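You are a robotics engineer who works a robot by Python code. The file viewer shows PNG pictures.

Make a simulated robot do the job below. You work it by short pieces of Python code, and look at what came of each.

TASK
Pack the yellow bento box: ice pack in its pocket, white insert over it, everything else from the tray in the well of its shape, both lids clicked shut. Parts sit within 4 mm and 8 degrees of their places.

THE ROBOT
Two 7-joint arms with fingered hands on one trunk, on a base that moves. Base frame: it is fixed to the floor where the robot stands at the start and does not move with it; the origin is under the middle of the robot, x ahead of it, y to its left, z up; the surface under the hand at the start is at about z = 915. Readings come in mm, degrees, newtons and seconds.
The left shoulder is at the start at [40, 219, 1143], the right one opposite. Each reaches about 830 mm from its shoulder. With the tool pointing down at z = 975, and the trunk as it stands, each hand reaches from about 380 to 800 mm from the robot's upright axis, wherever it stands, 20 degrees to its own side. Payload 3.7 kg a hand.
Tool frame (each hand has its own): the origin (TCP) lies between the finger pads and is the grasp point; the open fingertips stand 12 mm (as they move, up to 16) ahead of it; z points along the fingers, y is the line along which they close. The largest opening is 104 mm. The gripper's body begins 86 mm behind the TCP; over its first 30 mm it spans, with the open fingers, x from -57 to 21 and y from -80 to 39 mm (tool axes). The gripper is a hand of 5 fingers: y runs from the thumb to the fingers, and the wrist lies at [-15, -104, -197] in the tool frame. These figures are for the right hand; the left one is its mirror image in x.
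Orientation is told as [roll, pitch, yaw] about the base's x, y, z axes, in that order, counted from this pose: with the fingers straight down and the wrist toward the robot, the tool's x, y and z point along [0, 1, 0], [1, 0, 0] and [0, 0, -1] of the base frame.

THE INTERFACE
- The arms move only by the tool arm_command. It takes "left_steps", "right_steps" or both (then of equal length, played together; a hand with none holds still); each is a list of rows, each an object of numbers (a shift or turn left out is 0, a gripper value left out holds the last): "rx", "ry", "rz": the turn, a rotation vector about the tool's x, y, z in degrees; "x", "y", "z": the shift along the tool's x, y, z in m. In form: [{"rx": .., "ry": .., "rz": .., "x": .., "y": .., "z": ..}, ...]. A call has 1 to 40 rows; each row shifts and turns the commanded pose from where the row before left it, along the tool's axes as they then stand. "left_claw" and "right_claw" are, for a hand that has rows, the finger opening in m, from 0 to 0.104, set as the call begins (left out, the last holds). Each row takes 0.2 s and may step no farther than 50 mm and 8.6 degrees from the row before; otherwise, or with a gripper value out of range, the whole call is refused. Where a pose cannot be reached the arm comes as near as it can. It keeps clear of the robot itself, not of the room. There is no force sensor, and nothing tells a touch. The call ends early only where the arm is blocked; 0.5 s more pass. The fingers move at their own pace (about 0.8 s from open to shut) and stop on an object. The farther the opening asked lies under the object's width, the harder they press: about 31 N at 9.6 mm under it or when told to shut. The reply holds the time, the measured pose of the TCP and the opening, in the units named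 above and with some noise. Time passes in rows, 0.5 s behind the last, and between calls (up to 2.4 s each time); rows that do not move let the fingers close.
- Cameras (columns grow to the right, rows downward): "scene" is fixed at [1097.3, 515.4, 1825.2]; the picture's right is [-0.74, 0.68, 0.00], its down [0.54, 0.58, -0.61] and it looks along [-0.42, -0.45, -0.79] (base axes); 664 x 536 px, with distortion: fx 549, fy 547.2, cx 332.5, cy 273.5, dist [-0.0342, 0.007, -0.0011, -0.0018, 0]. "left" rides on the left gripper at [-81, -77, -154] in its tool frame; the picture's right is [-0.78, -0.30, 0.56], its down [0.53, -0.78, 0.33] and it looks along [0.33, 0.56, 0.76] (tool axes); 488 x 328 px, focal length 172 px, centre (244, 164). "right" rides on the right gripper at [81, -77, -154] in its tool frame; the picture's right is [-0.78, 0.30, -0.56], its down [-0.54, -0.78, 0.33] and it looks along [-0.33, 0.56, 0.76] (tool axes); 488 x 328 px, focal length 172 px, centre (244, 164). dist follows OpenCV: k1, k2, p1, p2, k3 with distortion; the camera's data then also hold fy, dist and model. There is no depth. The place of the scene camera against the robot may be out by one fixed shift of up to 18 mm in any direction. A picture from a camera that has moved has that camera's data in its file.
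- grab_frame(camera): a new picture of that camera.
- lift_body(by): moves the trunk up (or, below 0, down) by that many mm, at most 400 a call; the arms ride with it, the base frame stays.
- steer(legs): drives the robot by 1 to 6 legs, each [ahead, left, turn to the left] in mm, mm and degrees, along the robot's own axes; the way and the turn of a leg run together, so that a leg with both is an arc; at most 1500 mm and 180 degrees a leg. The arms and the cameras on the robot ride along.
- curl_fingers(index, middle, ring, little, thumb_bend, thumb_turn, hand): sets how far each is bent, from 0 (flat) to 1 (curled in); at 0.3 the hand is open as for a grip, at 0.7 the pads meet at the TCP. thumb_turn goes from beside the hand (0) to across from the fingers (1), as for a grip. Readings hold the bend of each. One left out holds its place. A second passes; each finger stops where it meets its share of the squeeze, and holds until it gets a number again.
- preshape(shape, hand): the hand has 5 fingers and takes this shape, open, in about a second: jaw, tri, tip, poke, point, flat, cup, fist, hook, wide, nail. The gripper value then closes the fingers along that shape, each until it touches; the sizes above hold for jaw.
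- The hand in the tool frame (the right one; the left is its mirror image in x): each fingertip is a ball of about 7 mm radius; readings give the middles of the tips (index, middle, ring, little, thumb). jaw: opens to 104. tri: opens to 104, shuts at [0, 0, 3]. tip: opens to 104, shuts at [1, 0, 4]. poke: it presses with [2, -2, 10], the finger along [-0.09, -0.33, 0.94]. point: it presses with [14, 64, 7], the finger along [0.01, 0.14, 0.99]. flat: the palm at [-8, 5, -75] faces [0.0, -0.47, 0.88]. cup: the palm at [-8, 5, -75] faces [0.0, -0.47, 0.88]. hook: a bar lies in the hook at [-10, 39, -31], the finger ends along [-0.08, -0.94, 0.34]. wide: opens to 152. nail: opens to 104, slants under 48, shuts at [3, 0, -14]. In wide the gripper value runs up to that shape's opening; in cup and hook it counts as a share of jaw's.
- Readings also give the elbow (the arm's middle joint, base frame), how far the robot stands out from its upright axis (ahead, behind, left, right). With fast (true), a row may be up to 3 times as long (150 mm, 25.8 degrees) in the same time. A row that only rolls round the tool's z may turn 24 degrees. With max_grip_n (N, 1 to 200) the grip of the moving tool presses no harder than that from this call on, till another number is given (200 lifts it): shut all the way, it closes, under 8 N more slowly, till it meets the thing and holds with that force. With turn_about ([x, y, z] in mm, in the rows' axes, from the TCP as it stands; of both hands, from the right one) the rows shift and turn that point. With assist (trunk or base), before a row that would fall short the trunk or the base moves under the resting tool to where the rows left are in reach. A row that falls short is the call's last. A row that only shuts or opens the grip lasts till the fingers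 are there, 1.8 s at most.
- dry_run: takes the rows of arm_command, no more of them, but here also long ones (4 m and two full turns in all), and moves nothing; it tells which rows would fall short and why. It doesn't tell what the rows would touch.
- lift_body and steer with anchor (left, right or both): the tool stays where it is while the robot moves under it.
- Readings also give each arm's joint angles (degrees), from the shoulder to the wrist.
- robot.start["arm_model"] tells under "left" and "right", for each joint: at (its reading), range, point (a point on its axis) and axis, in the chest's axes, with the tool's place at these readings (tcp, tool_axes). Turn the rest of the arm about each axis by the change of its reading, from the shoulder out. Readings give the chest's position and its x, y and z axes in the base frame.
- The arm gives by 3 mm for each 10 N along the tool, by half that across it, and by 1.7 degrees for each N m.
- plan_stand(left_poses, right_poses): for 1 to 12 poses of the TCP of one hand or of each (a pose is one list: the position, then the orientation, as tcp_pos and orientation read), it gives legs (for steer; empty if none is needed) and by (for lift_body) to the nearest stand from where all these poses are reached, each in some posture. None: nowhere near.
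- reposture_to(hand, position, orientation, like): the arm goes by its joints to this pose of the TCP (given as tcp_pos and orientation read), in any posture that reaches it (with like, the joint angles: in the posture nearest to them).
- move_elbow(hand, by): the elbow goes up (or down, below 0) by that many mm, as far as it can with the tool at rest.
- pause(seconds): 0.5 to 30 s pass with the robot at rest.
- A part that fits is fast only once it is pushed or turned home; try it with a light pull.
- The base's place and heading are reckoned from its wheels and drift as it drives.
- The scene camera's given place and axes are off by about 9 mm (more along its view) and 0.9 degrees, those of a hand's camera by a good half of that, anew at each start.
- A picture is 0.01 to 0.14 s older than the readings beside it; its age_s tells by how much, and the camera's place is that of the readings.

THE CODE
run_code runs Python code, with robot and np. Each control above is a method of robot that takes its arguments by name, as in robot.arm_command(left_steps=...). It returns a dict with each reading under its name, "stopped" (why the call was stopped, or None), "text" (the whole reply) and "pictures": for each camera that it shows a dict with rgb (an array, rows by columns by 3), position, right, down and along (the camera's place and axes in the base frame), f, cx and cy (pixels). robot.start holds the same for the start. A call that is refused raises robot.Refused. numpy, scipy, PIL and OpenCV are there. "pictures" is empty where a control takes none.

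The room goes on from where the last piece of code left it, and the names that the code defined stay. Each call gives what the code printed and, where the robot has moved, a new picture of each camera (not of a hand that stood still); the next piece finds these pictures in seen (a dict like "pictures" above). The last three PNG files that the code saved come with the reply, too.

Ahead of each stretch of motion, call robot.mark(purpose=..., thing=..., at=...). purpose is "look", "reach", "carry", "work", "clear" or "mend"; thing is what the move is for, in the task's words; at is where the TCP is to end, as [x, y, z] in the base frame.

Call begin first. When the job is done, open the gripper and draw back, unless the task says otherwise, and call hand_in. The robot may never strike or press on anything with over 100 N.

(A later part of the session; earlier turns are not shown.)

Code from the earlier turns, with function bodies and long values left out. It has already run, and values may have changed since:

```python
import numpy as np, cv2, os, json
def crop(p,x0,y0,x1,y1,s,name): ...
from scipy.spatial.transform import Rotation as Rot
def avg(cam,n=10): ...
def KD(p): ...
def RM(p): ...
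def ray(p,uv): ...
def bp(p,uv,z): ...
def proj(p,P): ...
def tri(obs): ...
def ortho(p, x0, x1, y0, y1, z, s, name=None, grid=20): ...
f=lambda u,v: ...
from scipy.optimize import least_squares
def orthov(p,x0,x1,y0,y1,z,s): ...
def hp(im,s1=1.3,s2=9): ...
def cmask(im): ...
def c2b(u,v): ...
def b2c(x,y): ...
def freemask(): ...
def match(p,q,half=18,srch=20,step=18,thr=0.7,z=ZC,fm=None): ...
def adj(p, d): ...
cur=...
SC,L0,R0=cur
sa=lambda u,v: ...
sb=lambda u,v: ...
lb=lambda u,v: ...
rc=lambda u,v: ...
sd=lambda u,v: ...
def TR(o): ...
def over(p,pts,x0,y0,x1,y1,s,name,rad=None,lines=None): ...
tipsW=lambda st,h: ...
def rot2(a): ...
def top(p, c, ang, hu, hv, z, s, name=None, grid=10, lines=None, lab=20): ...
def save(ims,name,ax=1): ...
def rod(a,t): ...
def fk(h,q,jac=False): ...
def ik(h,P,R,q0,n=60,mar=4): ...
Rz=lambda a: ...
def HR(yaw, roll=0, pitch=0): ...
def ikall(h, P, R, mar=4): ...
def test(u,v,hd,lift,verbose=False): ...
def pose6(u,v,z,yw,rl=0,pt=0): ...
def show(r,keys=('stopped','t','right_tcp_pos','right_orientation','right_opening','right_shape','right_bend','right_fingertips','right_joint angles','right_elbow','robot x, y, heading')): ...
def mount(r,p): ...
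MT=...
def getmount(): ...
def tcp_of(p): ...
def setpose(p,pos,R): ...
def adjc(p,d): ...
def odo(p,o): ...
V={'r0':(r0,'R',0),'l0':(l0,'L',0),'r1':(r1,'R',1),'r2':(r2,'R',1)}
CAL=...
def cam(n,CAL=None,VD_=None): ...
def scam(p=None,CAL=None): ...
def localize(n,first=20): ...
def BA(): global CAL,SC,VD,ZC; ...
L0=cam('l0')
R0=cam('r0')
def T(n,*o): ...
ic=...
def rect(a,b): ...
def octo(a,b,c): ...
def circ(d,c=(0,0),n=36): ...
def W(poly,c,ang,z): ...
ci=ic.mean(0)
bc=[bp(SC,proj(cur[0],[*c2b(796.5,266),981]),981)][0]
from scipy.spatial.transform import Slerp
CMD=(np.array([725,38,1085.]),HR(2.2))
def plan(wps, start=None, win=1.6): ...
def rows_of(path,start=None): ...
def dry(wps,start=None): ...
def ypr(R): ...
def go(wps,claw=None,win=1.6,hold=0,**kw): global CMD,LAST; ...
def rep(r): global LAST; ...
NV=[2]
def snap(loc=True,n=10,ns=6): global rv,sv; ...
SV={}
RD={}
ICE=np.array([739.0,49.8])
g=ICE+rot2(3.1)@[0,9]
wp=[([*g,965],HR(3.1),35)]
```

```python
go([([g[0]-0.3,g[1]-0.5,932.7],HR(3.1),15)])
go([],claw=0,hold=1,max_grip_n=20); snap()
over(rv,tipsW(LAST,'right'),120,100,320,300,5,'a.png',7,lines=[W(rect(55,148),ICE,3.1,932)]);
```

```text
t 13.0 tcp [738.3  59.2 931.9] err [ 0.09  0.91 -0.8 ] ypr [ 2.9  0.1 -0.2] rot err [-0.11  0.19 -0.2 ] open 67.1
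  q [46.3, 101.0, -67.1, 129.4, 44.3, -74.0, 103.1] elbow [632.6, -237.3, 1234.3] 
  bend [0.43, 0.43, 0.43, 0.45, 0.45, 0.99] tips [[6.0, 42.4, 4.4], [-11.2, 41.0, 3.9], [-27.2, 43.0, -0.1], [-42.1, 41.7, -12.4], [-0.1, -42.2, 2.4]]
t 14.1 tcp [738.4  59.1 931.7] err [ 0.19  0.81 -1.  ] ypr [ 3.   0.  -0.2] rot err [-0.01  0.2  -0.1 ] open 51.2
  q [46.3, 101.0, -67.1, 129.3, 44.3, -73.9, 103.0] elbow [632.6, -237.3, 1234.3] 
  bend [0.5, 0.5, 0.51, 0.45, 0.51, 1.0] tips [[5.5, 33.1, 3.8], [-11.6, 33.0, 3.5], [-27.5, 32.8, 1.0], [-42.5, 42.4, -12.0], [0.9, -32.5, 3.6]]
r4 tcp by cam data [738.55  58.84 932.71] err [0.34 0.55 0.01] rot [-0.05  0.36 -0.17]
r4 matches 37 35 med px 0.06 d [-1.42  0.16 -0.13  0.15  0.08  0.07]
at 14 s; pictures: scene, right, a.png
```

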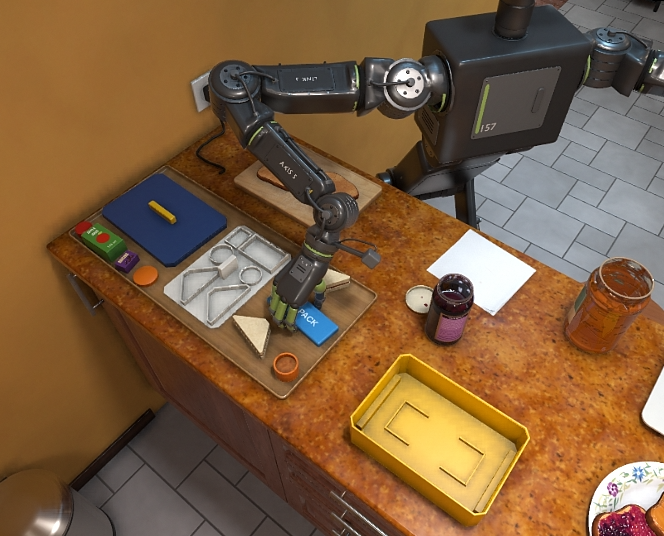

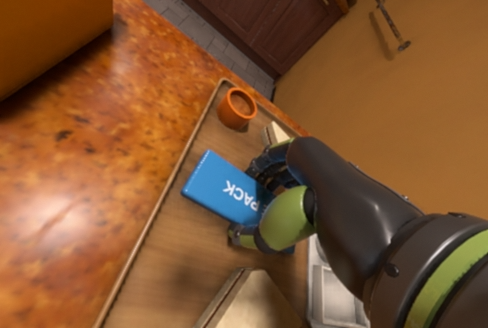

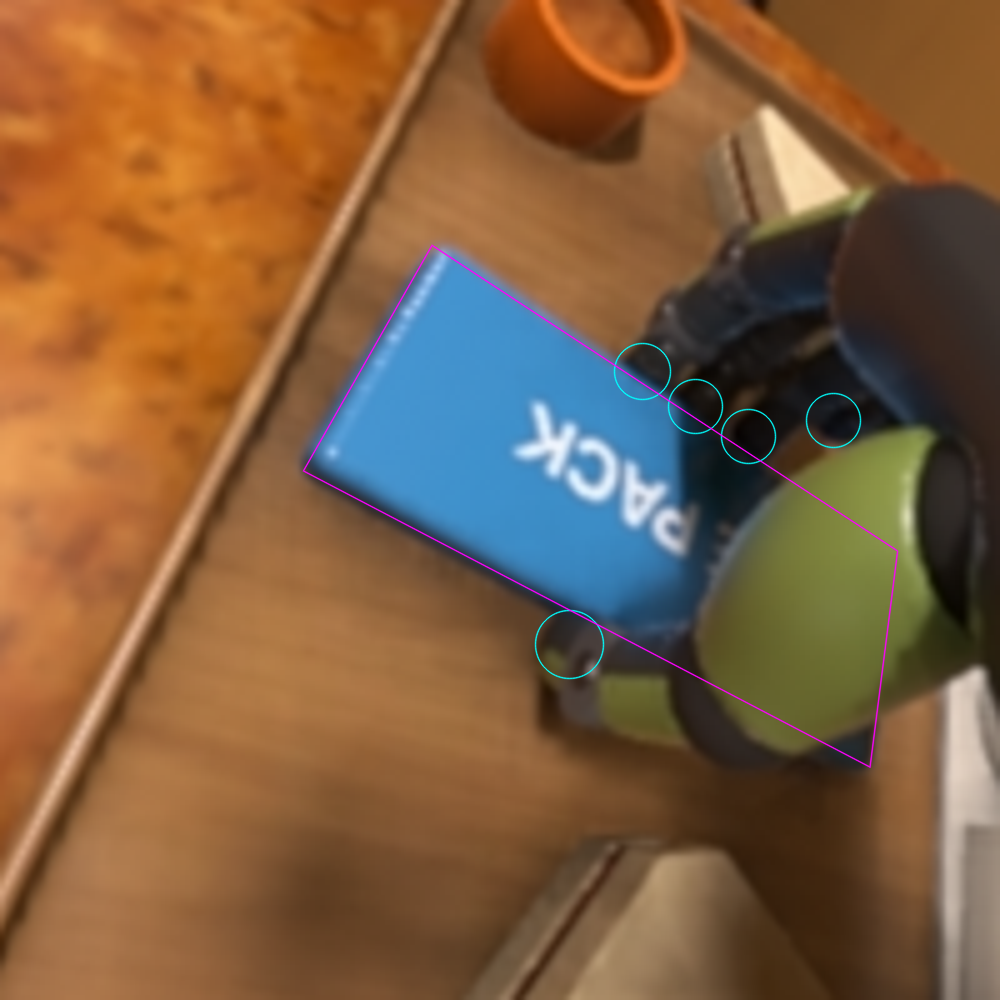

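```python
BOX=np.array([744.5,392.0]); BA_=9.1
def bx(u,v,z=None):
    p=BOX+rot2(BA_)@[u,v]; return p if z is None else np.r_[p,z]
robot.mark(purpose='carry',thing='ice pack',at=list(bx(0,9,932)))
wp=[([*g,975],HR(3.1),25),([745,150,1025],HR(5),45),(bx(0,0,1025),HR(BA_),45),(bx(0,9,985),HR(BA_),30),(bx(0,9,945),HR(BA_),22)]
dry(wp)
go(wp); nm=snap()
```

```text
15 rows; every row is in reach
right fingertips at the last pose, as now bent (base frame): [[775.0, 412.0, 941.0], [778.0, 395.0, 941.0], [780.0, 378.0, 944.0], [792.0, 365.0, 957.0], [711.0, 397.0, 942.0]]
t 17.5 tcp [741.  401.8 944.5] err [-2.08  0.91 -0.5 ] ypr [9.1 0.1 0.1] rot err [-0.08 -0.11 -0.  ] open 0.0
  q [67.6, 35.6, -60.7, 72.1, 30.9, -92.8, 79.4] elbow [633.3, 76.0, 1107.0] 
  bend [0.71, 0.71, 0.71, 0.7, 0.73, 1.0] tips [[10.1, 0.1, 2.8], [-9.9, 1.6, 2.8], [-26.7, 3.2, 0.6], [-43.1, 6.4, -12.2], [-0.8, 0.1, 0.5]]
r5 tcp by cam data [742.12 401.39 944.02] err [-0.96  0.51 -0.98] rot [-0.03  0.   -0.  ]
r5 few matches 4
at 17 s; pictures: scene, right
```

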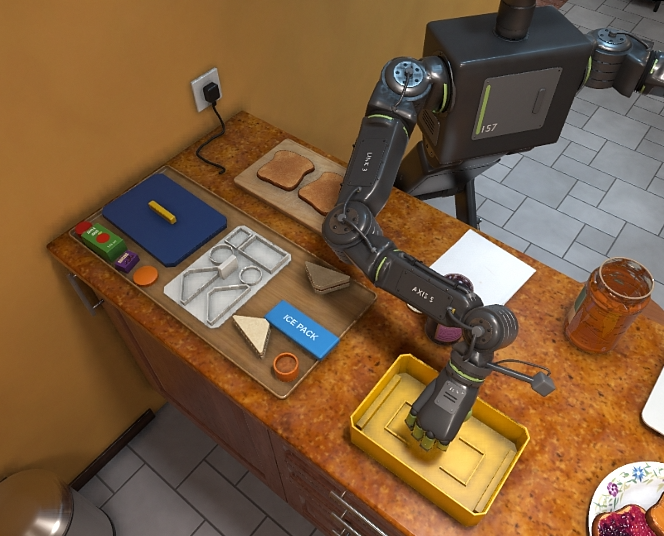

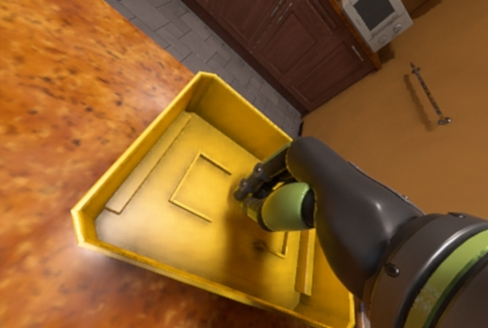

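```python
s5=scam(avg('scene',12))
crop(s5,220,250,360,390,8,'a.png')
save([top(p,(765,55),0,100,110,932,4) for p in (s5,)],'b.png')
crop(V['r4'][0],160,130,300,270,8,'c.png')
```

```text
at 17 s; pictures: a.png, b.png, c.png
```

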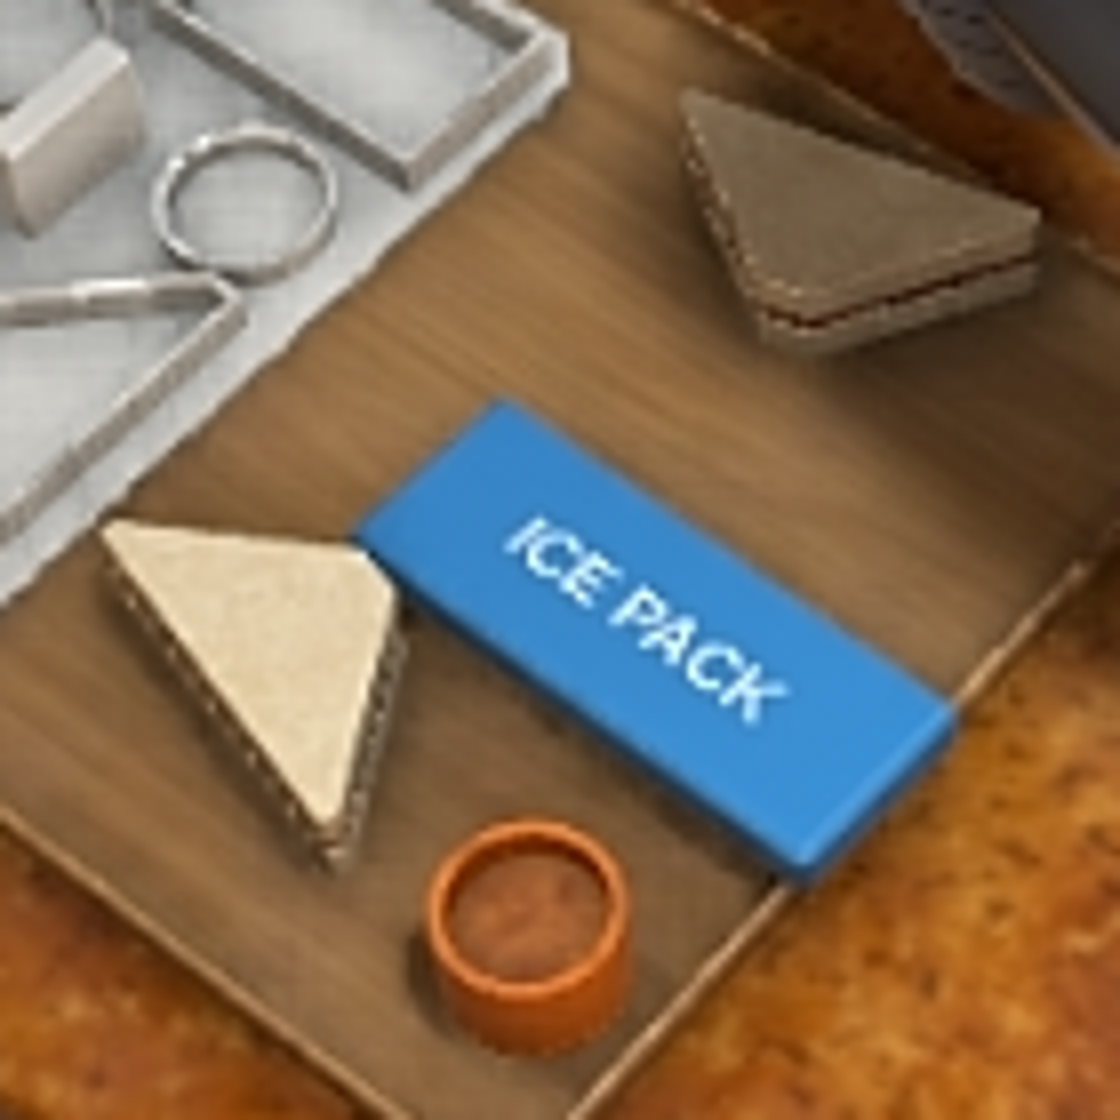

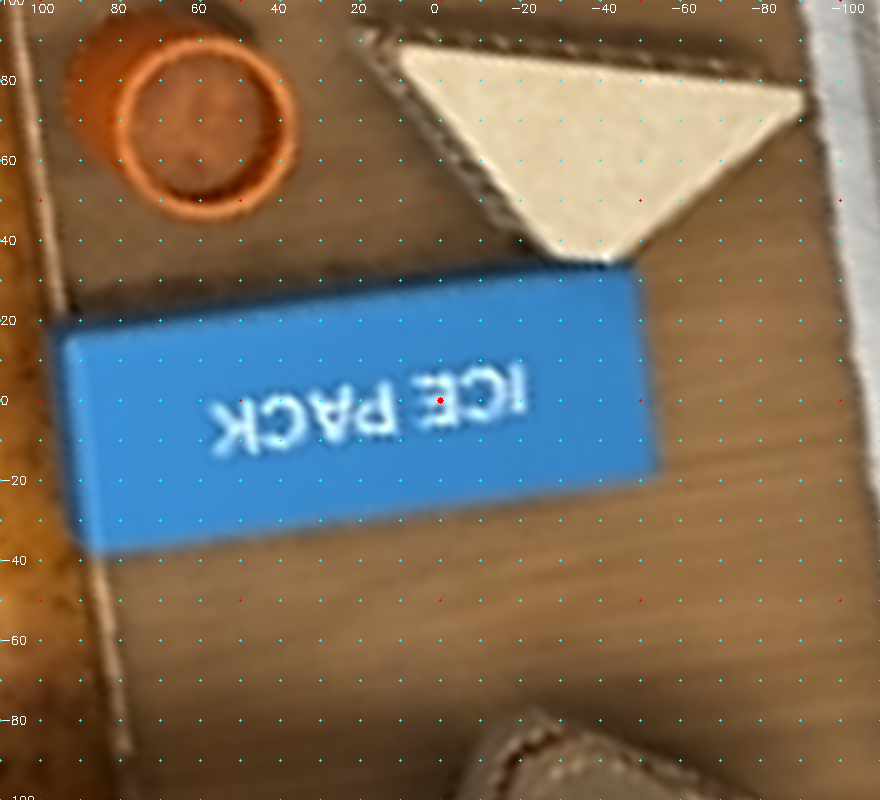

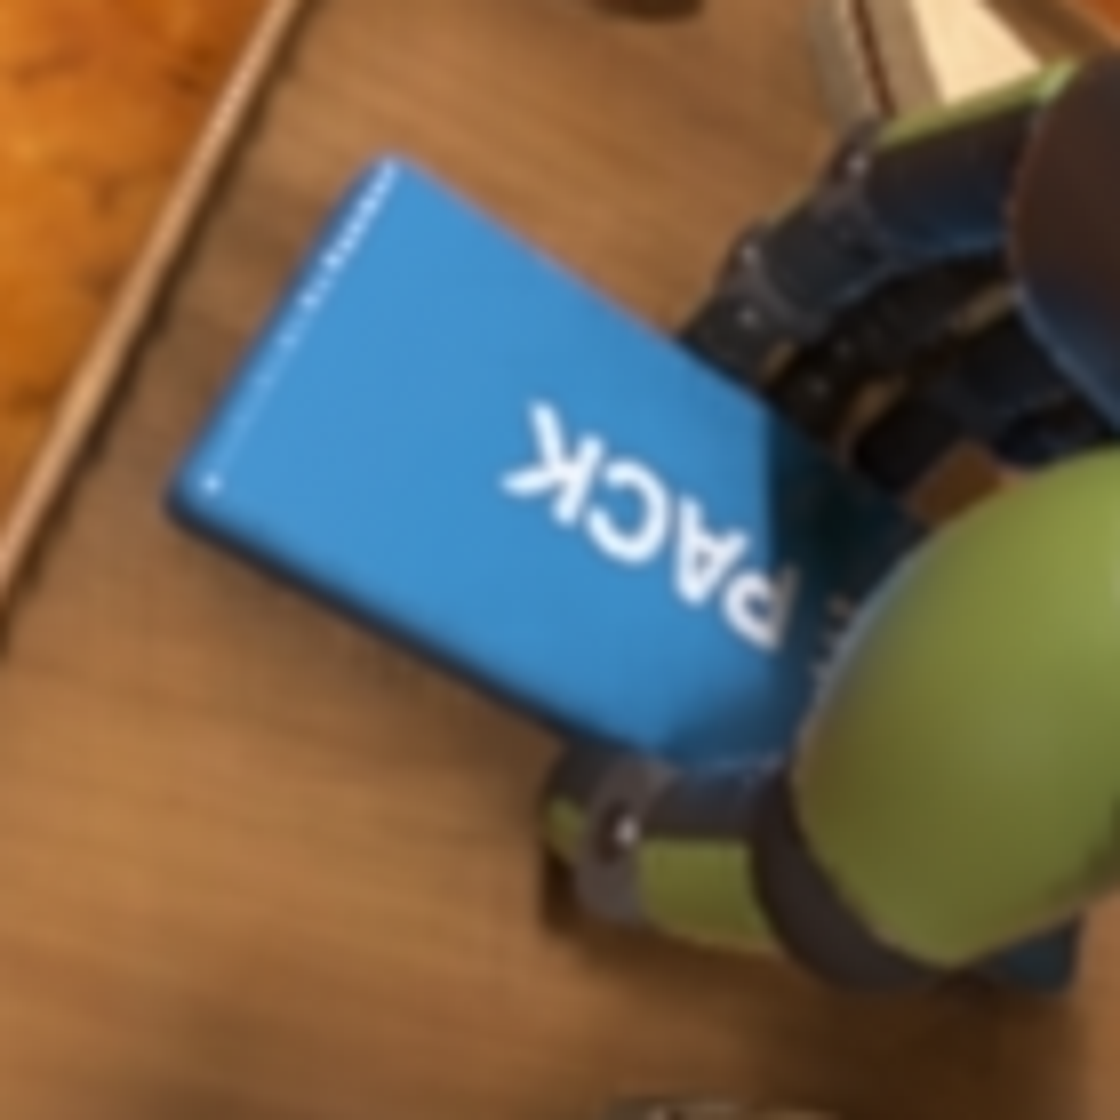

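```python
def sweep(pa,pb,c,ang,hu,hv,zs,s1=1.0,s2=5):
    o=[]
    for z in zs:
        a=hp(top(pa,c,ang,hu+12,hv+12,z,2,grid=0),s1*2,s2*2)[24:-24,24:-24]; b=hp(top(pb,c,ang,hu+12,hv+12,z,2,grid=0),s1*2,s2*2)[24:-24,24:-24]
        o.append(np.corrcoef(a.ravel(),b.ravel())[0,1])
    o=np.array(o); return zs[o.argmax()].round(2),o.max().round(2)
BA(); L0=cam('l0'); R0=cam('r0')
zs=np.arange(910,940,.25)
for n in ['r2','l0','r3','r4']:
    print(n,'text',sweep(SC,cam(n),(739,72),3,12,16,zs),'floor',sweep(SC,cam(n),(670,92),9,30,14,zs),'counter',sweep(SC,cam(n),(760,190),9,50,25,zs))
save([top(p,(700,60),3,70,70,918,5) for p in (SC,cam('r4'))],'a.png')
```

```text
sc [-3.48 14.65 -8.85  0.14 -0.25  0.54] +- [2.19 1.92 1.89 0.03 0.11 0.13]
R [-1.71 -3.5  -2.54  0.1  -0.02  0.26] +- [0.62 0.77 1.14 0.1  0.09 0.13]
L [ 3.5   1.22 -3.25  0.34 -0.22 -0.04] +- [1.53 1.44 1.32 0.15 0.13 0.16]
o0 [1.02 9.71 0.95] +- [1.2  1.33 0.11]
z [914.46] +- [1.03]
   r0 [ 0.08 -0.22 -0.13 -0.01 -0.04  0.01]
   l0 [ 0.09  0.05 -0.09  0.02 -0.02 -0.  ]
   r1 [ 0.74  0.06 -0.39 -0.04  0.03 -0.  ]
   r2 [-0.69  0.18  0.61 -0.01 -0.01 -0.03]
   r3 [ 0.56  0.37 -0.65  0.    0.05  0.03]
   r4 [-0.64 -0.29  0.26  0.05 -0.02  0.01]
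r2 text (np.float64(933.5), np.float64(0.94)) floor (np.float64(918.5), np.float64(0.88)) counter (np.float64(914.5), np.float64(0.99))
l0 text (np.float64(933.5), np.float64(0.93)) floor (np.float64(918.5), np.float64(0.87)) counter (np.float64(914.5), np.float64(0.97))
r3 text (np.float64(933.25), np.float64(0.97)) floor (np.float64(918.25), np.float64(0.78)) counter (np.float64(914.5), np.float64(0.99))
r4 text (np.float64(933.75), np.float64(0.97)) floor (np.float64(918.25), np.float64(0.38)) counter (np.float64(914.5), np.float64(0.99))
at 17 s; pictures: a.png
```

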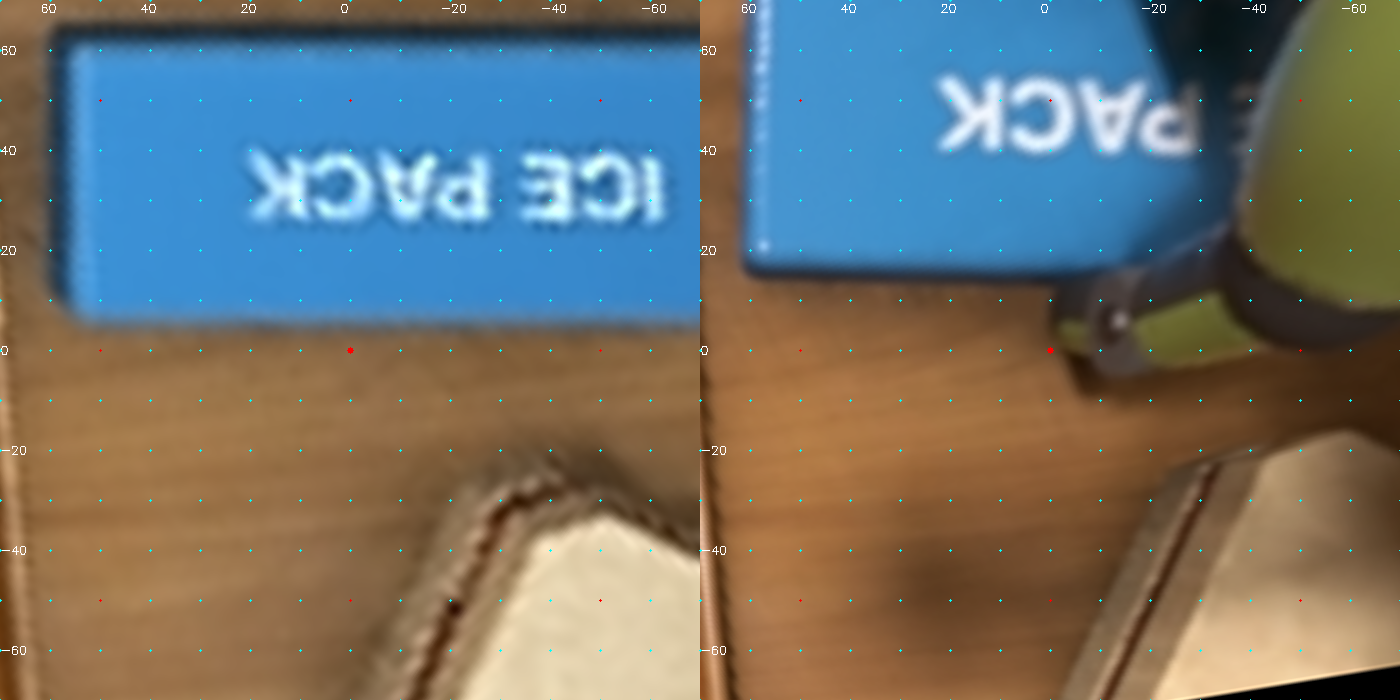

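```python
ICE=np.array([764.6,75.6]); g=ICE+rot2(6.6)@[0,2]
robot.mark(purpose='mend',thing='ice pack',at=[*g,931.5])
wp=[(bx(0,9,1010),HR(BA_),35),([*g,1015],HR(6.6,-2.7),46),([*g,985],HR(6.6,-2.7),30)]
go(wp,claw=80)
r=robot.preshape(shape='tri',hand='right'); rep(r)
go([([*g,950],HR(6.6,-2.7),20)],claw=70); nm=snap()
def W3(poly,c,R): return np.array(c)+np.c_[poly,np.zeros(len(poly))]@R.T
Ri=Rz(6.6)@Rot.from_euler('x',2.7,degrees=True).as_matrix()
over(rv,tipsW(LAST,'right'),140,100,340,300,5,'a.png',7,lines=[W3(rect(55,148),[*ICE,935.5],Ri)]);
over(sv,tipsW(LAST,'right'),240,220,380,380,7,'b.png',7,lines=[W3(rect(55,148),[*ICE,935.5],Ri)]);
```

```text
t 20.4 tcp [765.9  77.5 983.2] err [ 1.53 -0.09 -1.8 ] ypr [ 6.6 -2.7  0.1] rot err [ 0.01 -0.1  -0.  ] open 80.0
  q [48.5, 103.2, -58.5, 125.2, 53.7, -71.7, 91.3] elbow [623.7, -243.3, 1244.5] 
  bend [0.39, 0.4, 0.39, 0.42, 0.39, 0.99] tips [[6.1, 47.2, 4.2], [-11.3, 46.5, 4.9], [-27.8, 46.7, -0.4], [-42.3, 44.9, -13.2], [-0.9, -47.8, 2.8]]
t 21.3 tcp [766.   77.4 985.3] err [ 1.63 -0.19  0.3 ] ypr [ 6.6 -2.7 -0. ] rot err [ 0.  0. -0.] open 97.9
  q [48.6, 103.2, -58.4, 125.0, 53.8, -71.8, 91.0] elbow [623.0, -245.6, 1245.4] 
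  bend [0.32, 0.3, 0.92, 0.93, 0.33, 0.98] tips [[8.4, 54.9, 4.0], [-9.9, 58.5, 4.0], [-25.4, -6.4, -50.7], [-36.2, -10.1, -56.1], [-0.1, -58.5, 1.7]]
t 22.6 tcp [765.5  77.9 949.9] err [ 1.13  0.31 -0.1 ] ypr [ 6.6 -2.7 -0. ] rot err [ 0.  0. -0.] open 70.1
  q [45.7, 101.5, -62.5, 124.2, 48.2, -68.1, 95.5] elbow [628.3, -238.7, 1239.4] 
  bend [0.43, 0.44, 0.95, 0.96, 0.43, 0.99] tips [[8.0, 42.0, 3.8], [-9.1, 41.1, 3.3], [-24.4, -7.0, -54.6], [-34.9, -8.4, -61.8], [-0.1, -42.2, 3.1]]
r6 tcp by cam data [765.03  79.03 949.78] err [ 0.66  1.44 -0.22] rot [ 0.06 -0.02 -0.08]
r6 matches 36 33 med px 0.07 d [ 1.05  0.46  0.33  0.06  0.16 -0.12]
at 23 s; pictures: scene, right, a.png, b.png
```

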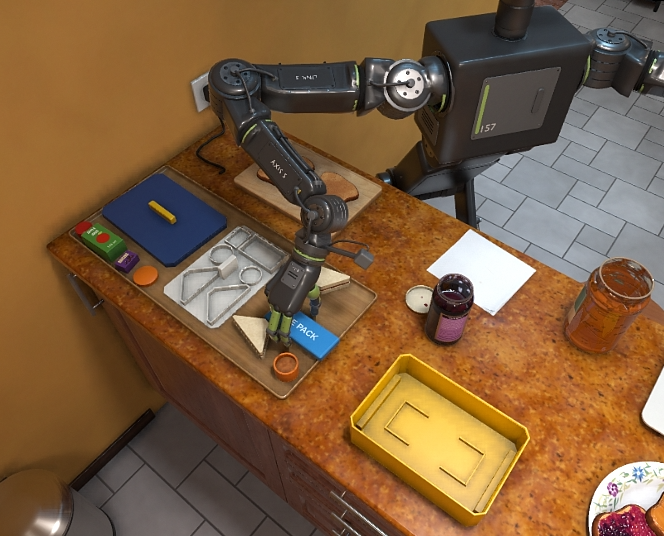

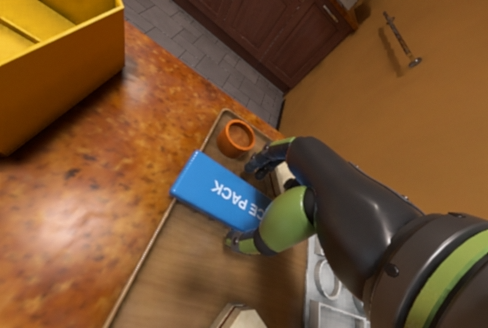

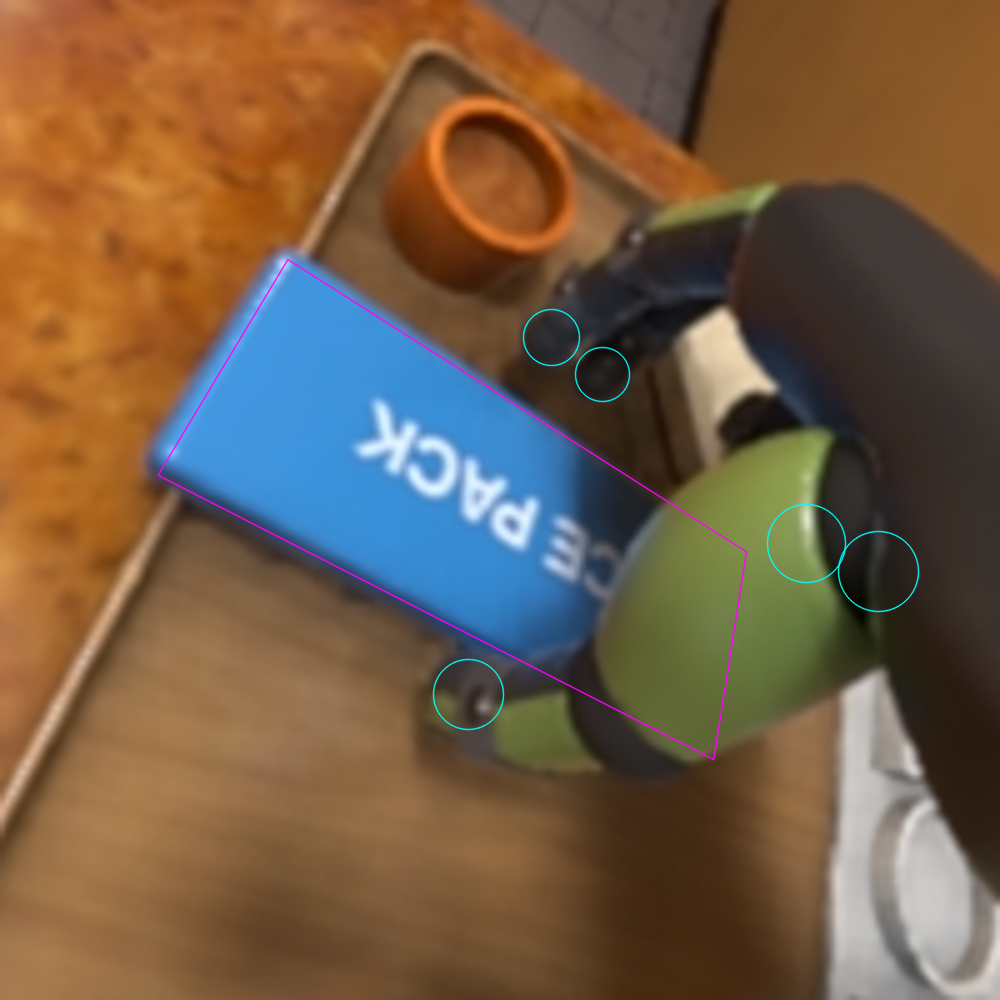

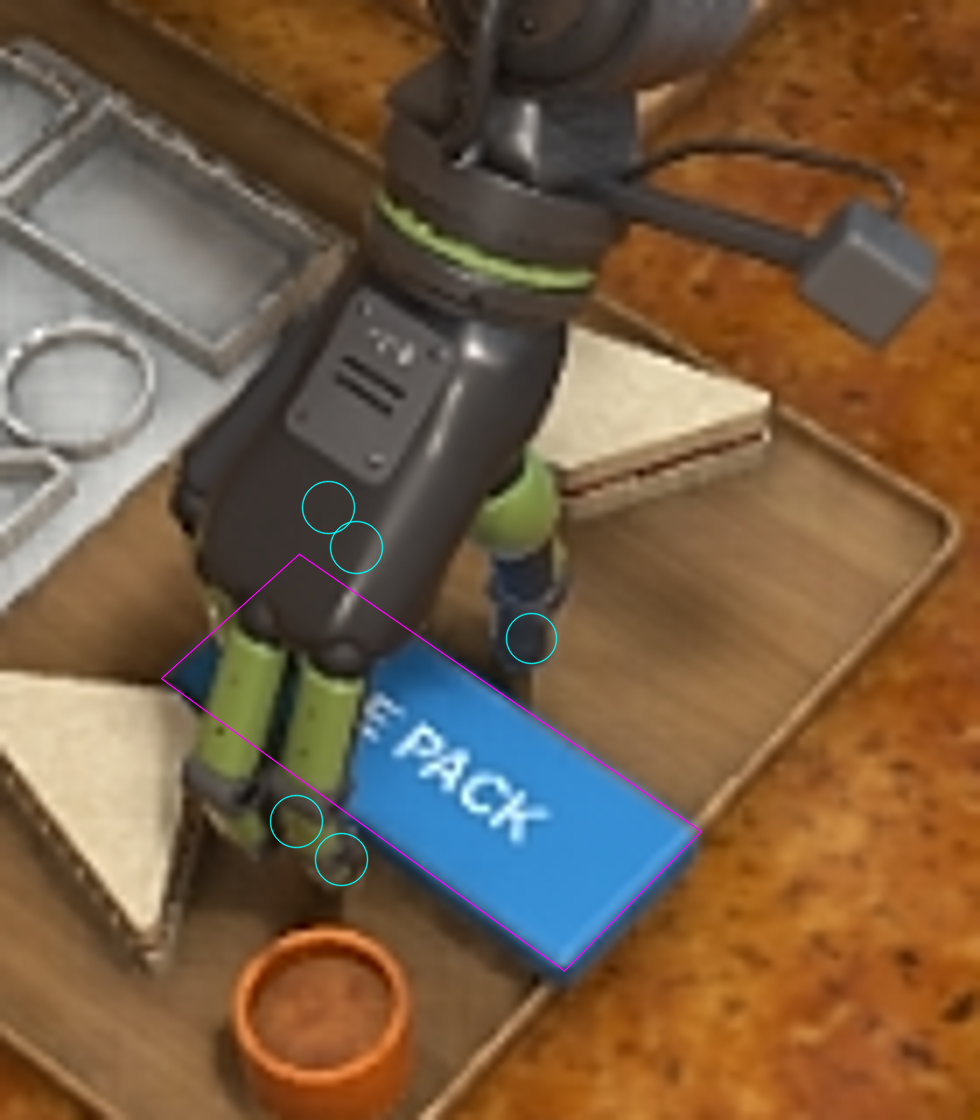

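```python
from scipy.spatial import ConvexHull
from scipy.ndimage import map_coordinates
def poseR(x): return Rz(x[3])@Rot.from_euler('xy',x[4:6],degrees=True).as_matrix()
def sphere(n=60):
    i=np.arange(n)+.5; ph=np.arccos(1-2*i/n); th=np.pi*(1+5**.5)*i; return np.c_[np.cos(th)*np.sin(ph),np.sin(th)*np.sin(ph),np.cos(ph)]
def rbox(a,b,h,r):
    c=np.array([[sx*(a/2-r),sy*(b/2-r),sz*(h/2-r)] for sx in(-1,1) for sy in(-1,1) for sz in(-1,1)])
    return (c[:,None]+sphere(120)[None]*r).reshape(-1,3) if r>0 else c
def samp(im,uv): return map_coordinates(im,[uv[...,1],uv[...,0]],order=1,mode='nearest')
def silfit(model,x0,views,score,sig,rng=(4,2.5,2),mincon=0.5,name=None,s=6,verbose=True):
    # model(x)->3D points of a convex body; score(rgb)->~1 inside, ~0 outside; views: (cam, keep(uv) or None, weight)
    x=np.array(x0,float); SCs=[score(v[0]['rgb'].astype(np.float32)).astype(np.float32) for v in views]
    for R_ in rng:
        obs=[]
        for (p,keep,wt),S in zip(views,SCs):
            uv=proj(p,model(x)); hv=ConvexHull(uv).vertices; o=[]
            A=uv[hv]; B=np.roll(A,-1,0); Ls=np.linalg.norm(B-A,axis=1); cs=np.r_[0,np.cumsum(Ls)]
            for d in np.arange(0,cs[-1],1.0):
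                k=np.searchsorted(cs,d,'right')-1; t=(d-cs[k])/Ls[k]; q=A[k]+(B[k]-A[k])*t; e=(B[k]-A[k])/Ls[k]; n=np.array([e[1],-e[0]])
                if keep is not None and not keep(q): continue
                if not(4<q[0]<S.shape[1]-5 and 4<q[1]<S.shape[0]-5): continue
                ts=np.arange(-R_-1,R_+1.01,.25); pr=samp(S,q+ts[:,None]*n); gr=pr[:-8]-pr[8:]; j=gr.argmax()
                if j in(0,len(gr)-1) or gr[j]<mincon*0.6 or pr[min(j+12,len(pr)-1)]>0.4 or pr[max(j-4,0)]<0.6: continue
                w=np.clip(gr-0.6*gr[j],0,None)*(abs(np.arange(len(gr))-j)<8); tt=(w*ts[4:-4]).sum()/w.sum()
                o.append([hv[k],hv[(k+1)%len(hv)],t,*n,*(q+tt*n)])
            obs.append(np.array(o).reshape(-1,7))
        def res(x):
            M=model(x); r=[]
            for (p,keep,wt),o in zip(views,obs):
                if not len(o): continue
                uv=proj(p,M); q=uv[o[:,0].astype(int)]*(1-o[:,2:3])+uv[o[:,1].astype(int)]*o[:,2:3]
                r.append(((q-o[:,5:7])*o[:,3:5]).sum(1)/0.35*wt)
            return np.concatenate(r+[(x-np.array(x0))/np.array(sig)])
        so=least_squares(res,x,loss='soft_l1',diff_step=None); x=so.x
    if verbose: print('fit',x,'n',[len(o) for o in obs],'med',np.median(np.abs(so.fun)).round(2))
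    if name:
        ims=[]
        for (p,keep,wt),o in zip(views,obs):
            uv=proj(p,model(x)); c=(uv.min(0)+uv.max(0))/2; h=int(max(np.ptp(uv,axis=0))/2+12); sc=700/(2*h)
            M=np.array([[sc,0,350-sc*c[0]],[0,sc,350-sc*c[1]]]); im=cv2.warpAffine(p['rgb'],M,(700,700),flags=cv2.INTER_CUBIC)
            f=lambda a:np.round((a@M[:,:2].T+M[:,2])*16).astype(np.int32)
            cv2.polylines(im,[f(uv[ConvexHull(uv).vertices])],True,(255,0,255),1,cv2.LINE_AA,4)
            for q in f(o[:,5:7]): cv2.circle(im,tuple(q),24,(0,255,0),-1,cv2.LINE_AA,4)
            ims.append(im)
        save(ims,name)
    return x
def blue(im):
    s=im.sum(2)+15; return np.clip(((im[...,2]-im[...,0])/s+0.12)/0.42,0,1)
# size from the first, untouched views
m0=lambda x:rbox(x[6],x[7],15,x[8])@poseR(x).T+x[:3]
xi=silfit(m0,[739,49.8,926,3.1,0,0,55,148,4],[(SC,None,1),(cam('r2'),None,1),(L0,None,1),(cam('r3'),lambda q:q[0]<236,1)],blue,[5,5,.05,3,.01,.01,3,3,2],name='a.png')
ICEM=rbox(xi[6],xi[7],15,xi[8]); mi=lambda x:ICEM@poseR(x).T+x[:3]
BA()
x1=silfit(mi,[764.6,75.6,929.5,6.6,2.7,0],[(s5,None,1),(cam('r6'),lambda q:q[0]<236,1)],blue,[5,5,5,3,3,1],name='b.png')
```

```text
fit [739.74  49.57 927.56   2.91   0.     0.    55.46 150.18   5.72] n [192, 219, 182, 159] med 0.33
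sc [-4.02 15.16 -9.19  0.14 -0.27  0.51] +- [2.06 1.82 1.81 0.03 0.1  0.13]
R [-1.58 -3.45 -2.46  0.13 -0.03  0.22] +- [0.61 0.74 1.09 0.1  0.09 0.13]
L [ 3.78  1.29 -3.33  0.32 -0.23 -0.07] +- [1.5  1.41 1.28 0.14 0.12 0.16]
o0 [ 1.15 10.05  0.94] +- [1.16 1.28 0.11]
z [914.51] +- [0.99]
   r0 [ 0.03 -0.19 -0.06 -0.01 -0.04  0.02]
   l0 [ 0.1   0.05 -0.09  0.02 -0.02 -0.01]
   r1 [ 0.5  -0.   -0.39 -0.05  0.02  0.01]
   r2 [-1.1   0.1   0.49 -0.01 -0.03 -0.01]
   r3 [ 0.21  0.23 -0.82 -0.    0.03  0.04]
   r4 [-1.07 -0.43  0.08  0.05 -0.03  0.02]
   r6 [ 0.96  0.26  0.2   0.02  0.06 -0.07]
fit [764.85  76.81 932.92   5.74   4.7   -0.72] n [195, 169] med 0.33
at 23 s; pictures: b.png
```

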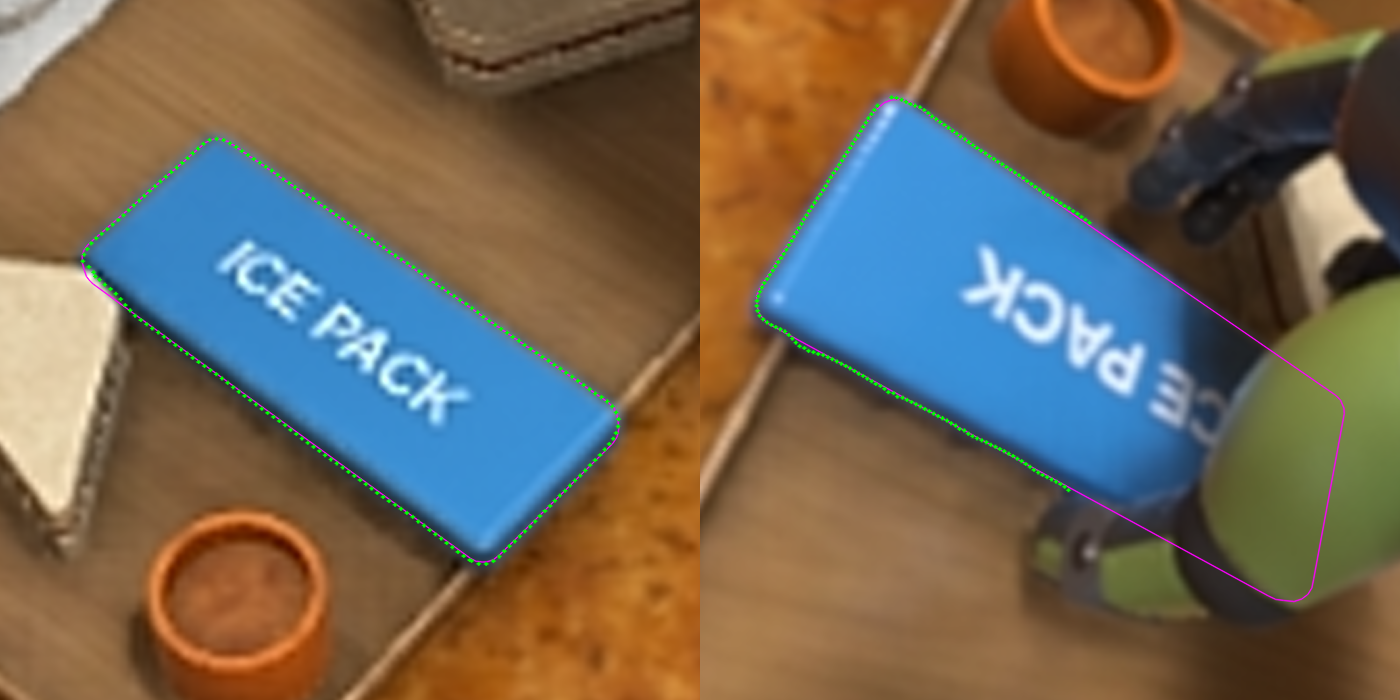

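```python
g=np.array([764.6,76.6])+rot2(5.8)@[0,0.5]; off=np.array([-1.0,-0.8])
Rg=HR(5.8,-4.5)
go([([*(g+off),932.5],Rg,12)])
go([],claw=0,hold=1,max_grip_n=25); nm=snap()
x2=silfit(mi,x1,[(sv,lambda q:q[0]>300,1),(cam(nm),lambda q:q[0]<236,1)],blue,[5,5,5,3,3,3])
def inhand(x,nm):
    P,R=handpose(nm); Ro=R.T@poseR(x); return R.T@(x[:3]-P),Ro
def handpose(nm):
    # true tool pose in the map, from the localized camera
    q=LOC.get(nm) or cam(nm); p=V[nm][0]; q0=adjc(p,CAL['R']); P,R=tcp_of(p)
    D=RM(q).T@RM(q0); return q['position']+D@(P-q0['position']),D@R
LOC={}
print('in hand',inhand(x2,nm)[0])
robot.mark(purpose='carry',thing='ice pack',at=list(bx(0,0,929)))
go([([*(g+off),962],HR(5.8,-2),16)]); nm=snap()
P,R=handpose(nm); c=P+R@[0,0,1]
x3=silfit(mi,[*c,5.8,2,0],[(sv,lambda q:q[0]>300,1),(cam(nm),lambda q:q[0]<236,1)],blue,[5,5,5,3,3,3],name='a.png')
print('in hand',inhand(x3,nm)[0])
```

```text
t 23.8 tcp [763.8  76.7 931.9] err [ 0.25  0.4  -0.6 ] ypr [ 5.9 -4.7 -0.1] rot err [0.19 0.12 0.1 ] open 70.8
  q [44.3, 101.5, -65.3, 124.1, 44.7, -64.3, 100.1] elbow [629.3, -235.3, 1238.3] 
  bend [0.43, 0.43, 0.95, 0.96, 0.43, 0.99] tips [[8.0, 42.0, 3.8], [-9.1, 42.6, 3.3], [-24.4, -7.0, -54.6], [-34.9, -8.4, -61.8], [0.4, -42.4, 3.3]]
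t 25.1 tcp [763.8  76.3 931.8] err [ 0.25  0.   -0.7 ] ypr [ 5.9 -4.7 -0.1] rot err [0.19 0.12 0.1 ] open 49.6
  q [44.3, 101.5, -65.4, 124.1, 44.7, -64.3, 100.1] elbow [629.3, -235.3, 1238.3] 
  bend [0.51, 0.51, 0.96, 0.98, 0.51, 1.0] tips [[8.1, 31.5, 4.7], [-8.8, 31.5, 3.8], [-24.8, -8.1, -56.8], [-36.6, -8.1, -64.4], [-0.4, -33.9, 2.2]]
r7 tcp by cam data [763.78  76.68 932.34] err [ 0.23  0.38 -0.16] rot [0.17 0.02 0.05]
r7 matches 32 30 med px 0.06 d [-0.5  -0.9  -0.32 -0.1   0.07 -0.09]
fit [763.32  75.88 933.69   5.74   3.59   1.11] n [95, 169] med 0.29
in hand [-0.63 -0.54 -1.41]
t 26.4 tcp [762.8  76.5 961.8] err [-0.75  0.2  -0.2 ] ypr [ 5.9 -2.2 -0.2] rot err [0.18 0.22 0.1 ] open 45.0
  q [46.2, 101.7, -60.3, 124.7, 50.5, -70.8, 94.4] elbow [629.7, -239.5, 1240.2] 
  bend [0.51, 0.52, 1.0, 1.0, 0.55, 1.0] tips [[8.8, 30.8, 4.0], [-9.4, 30.7, 2.8], [-25.2, -6.6, -63.8], [-37.8, -5.9, -69.9], [-0.4, -33.9, 2.2]]
r8 tcp by cam data [763.61  76.92 963.06] err [0.06 0.62 1.06] rot [ 0.19  0.22 -0.05]
r8 matches 36 34 med px 0.06 d [-1.53 -0.24  0.72  0.06  0.12 -0.15]
fit [763.89  76.49 963.77   5.53   0.98  -2.31] n [97, 163] med 0.59
in hand [-0.43  0.23 -0.73]
at 26 s; pictures: scene, right, a.png
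```

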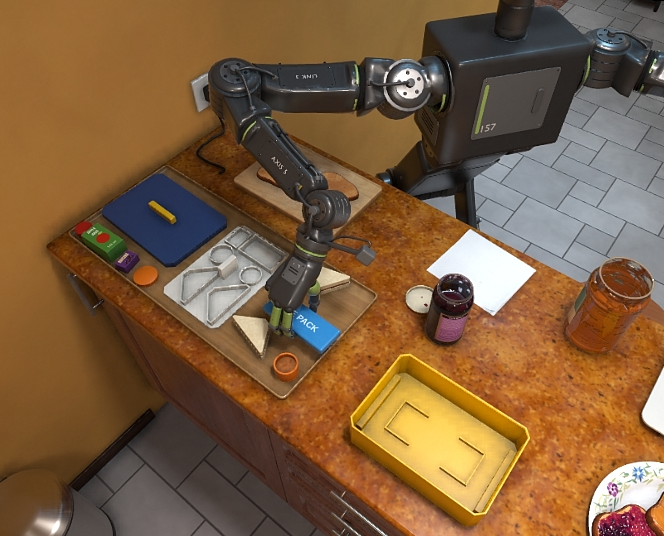

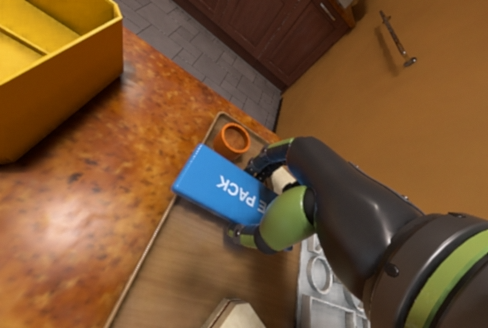

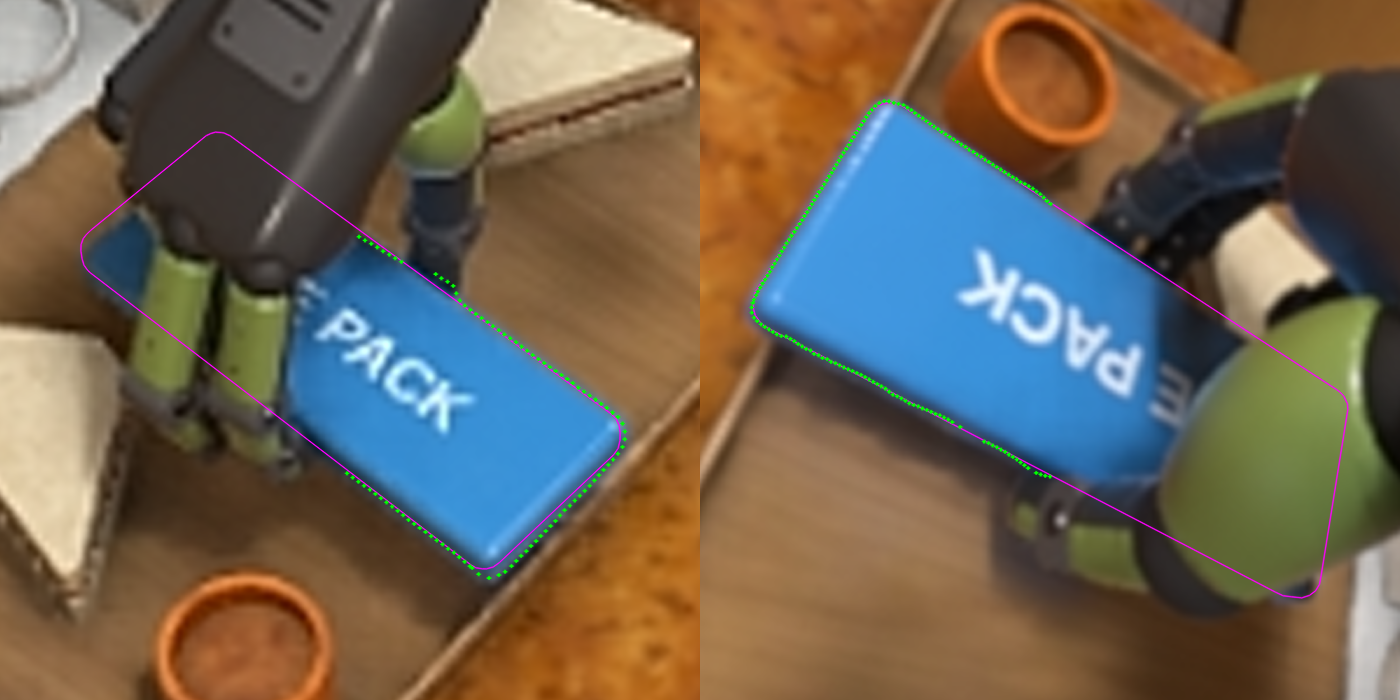

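```python
def snap(n=10,ns=6):
    global rv,sv
    NV[0]+=1; nm='r%d'%NV[0]; p=avg('right',n); V[nm]=(p,'R',1)
    sv=scam(avg('scene',ns)); SV[nm]=sv; RD[nm]=LAST
    MT.append(mount(LAST,p))
    q=localize(nm,8); rv=q or cam(nm); LOC[nm]=rv
    P,R=handpose(nm); print(nm,'tcp in map',P,'err',P-CMD[0],'rot',np.degrees(Rot.from_matrix(R@CMD[1].T).as_rotvec()))
    return nm
wp=[([*g,985],HR(6),25),([755,170,1020],HR(7),45),(bx(0,-10,1020),HR(BA_),45),(bx(0,0,985),HR(BA_),30),(bx(0,0,945),HR(BA_),22)]
go(wp); nm=snap()
P,R=handpose(nm); c=P+R@[0,0,0]
x3=silfit(mi,[*c,9,0,0],[(sv,None,1),(rv,lambda q:q[0]<236,1)],blue,[5,5,5,3,3,3],name='a.png')
print('in hand',inhand(x3,nm)[0],'in box',rot2(-BA_)@(x3[:2]-BOX))
over(rv,None,60,60,330,300,4.5,'b.png',lines=[W(octo(163.,243.,11),BOX,BA_,982.5),W(rect(59,153),BOX,BA_,921)]);
```

```text
t 29.3 tcp [743.5 392.5 946.1] err [-1.   0.5  1.1] ypr [ 8.9 -0.2 -0.1] rot err [ 0.18  0.13 -0.2 ] open 44.5
  q [65.6, 36.7, -58.1, 74.5, 29.6, -93.9, 78.9] elbow [638.4, 67.6, 1101.8] 
  bend [0.52, 0.52, 1.0, 1.0, 0.55, 1.0] tips [[8.8, 30.8, 4.0], [-9.4, 30.7, 2.8], [-24.9, -5.0, -65.6], [-36.4, -5.3, -71.5], [-0.4, -33.9, 2.2]]
r9 few matches 2
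r9 tcp in map [743.07 392.85 946.07] err [-1.43  0.85  1.07] rot [ 0.05  0.04 -0.25]
fit [743.99 392.17 946.31   8.19  -1.77   2.16] n [163, 167] med 0.62
in hand [-0.81  0.81 -0.24] in box [-0.47  0.25]
at 29 s; pictures: scene, right, a.png, b.png
```

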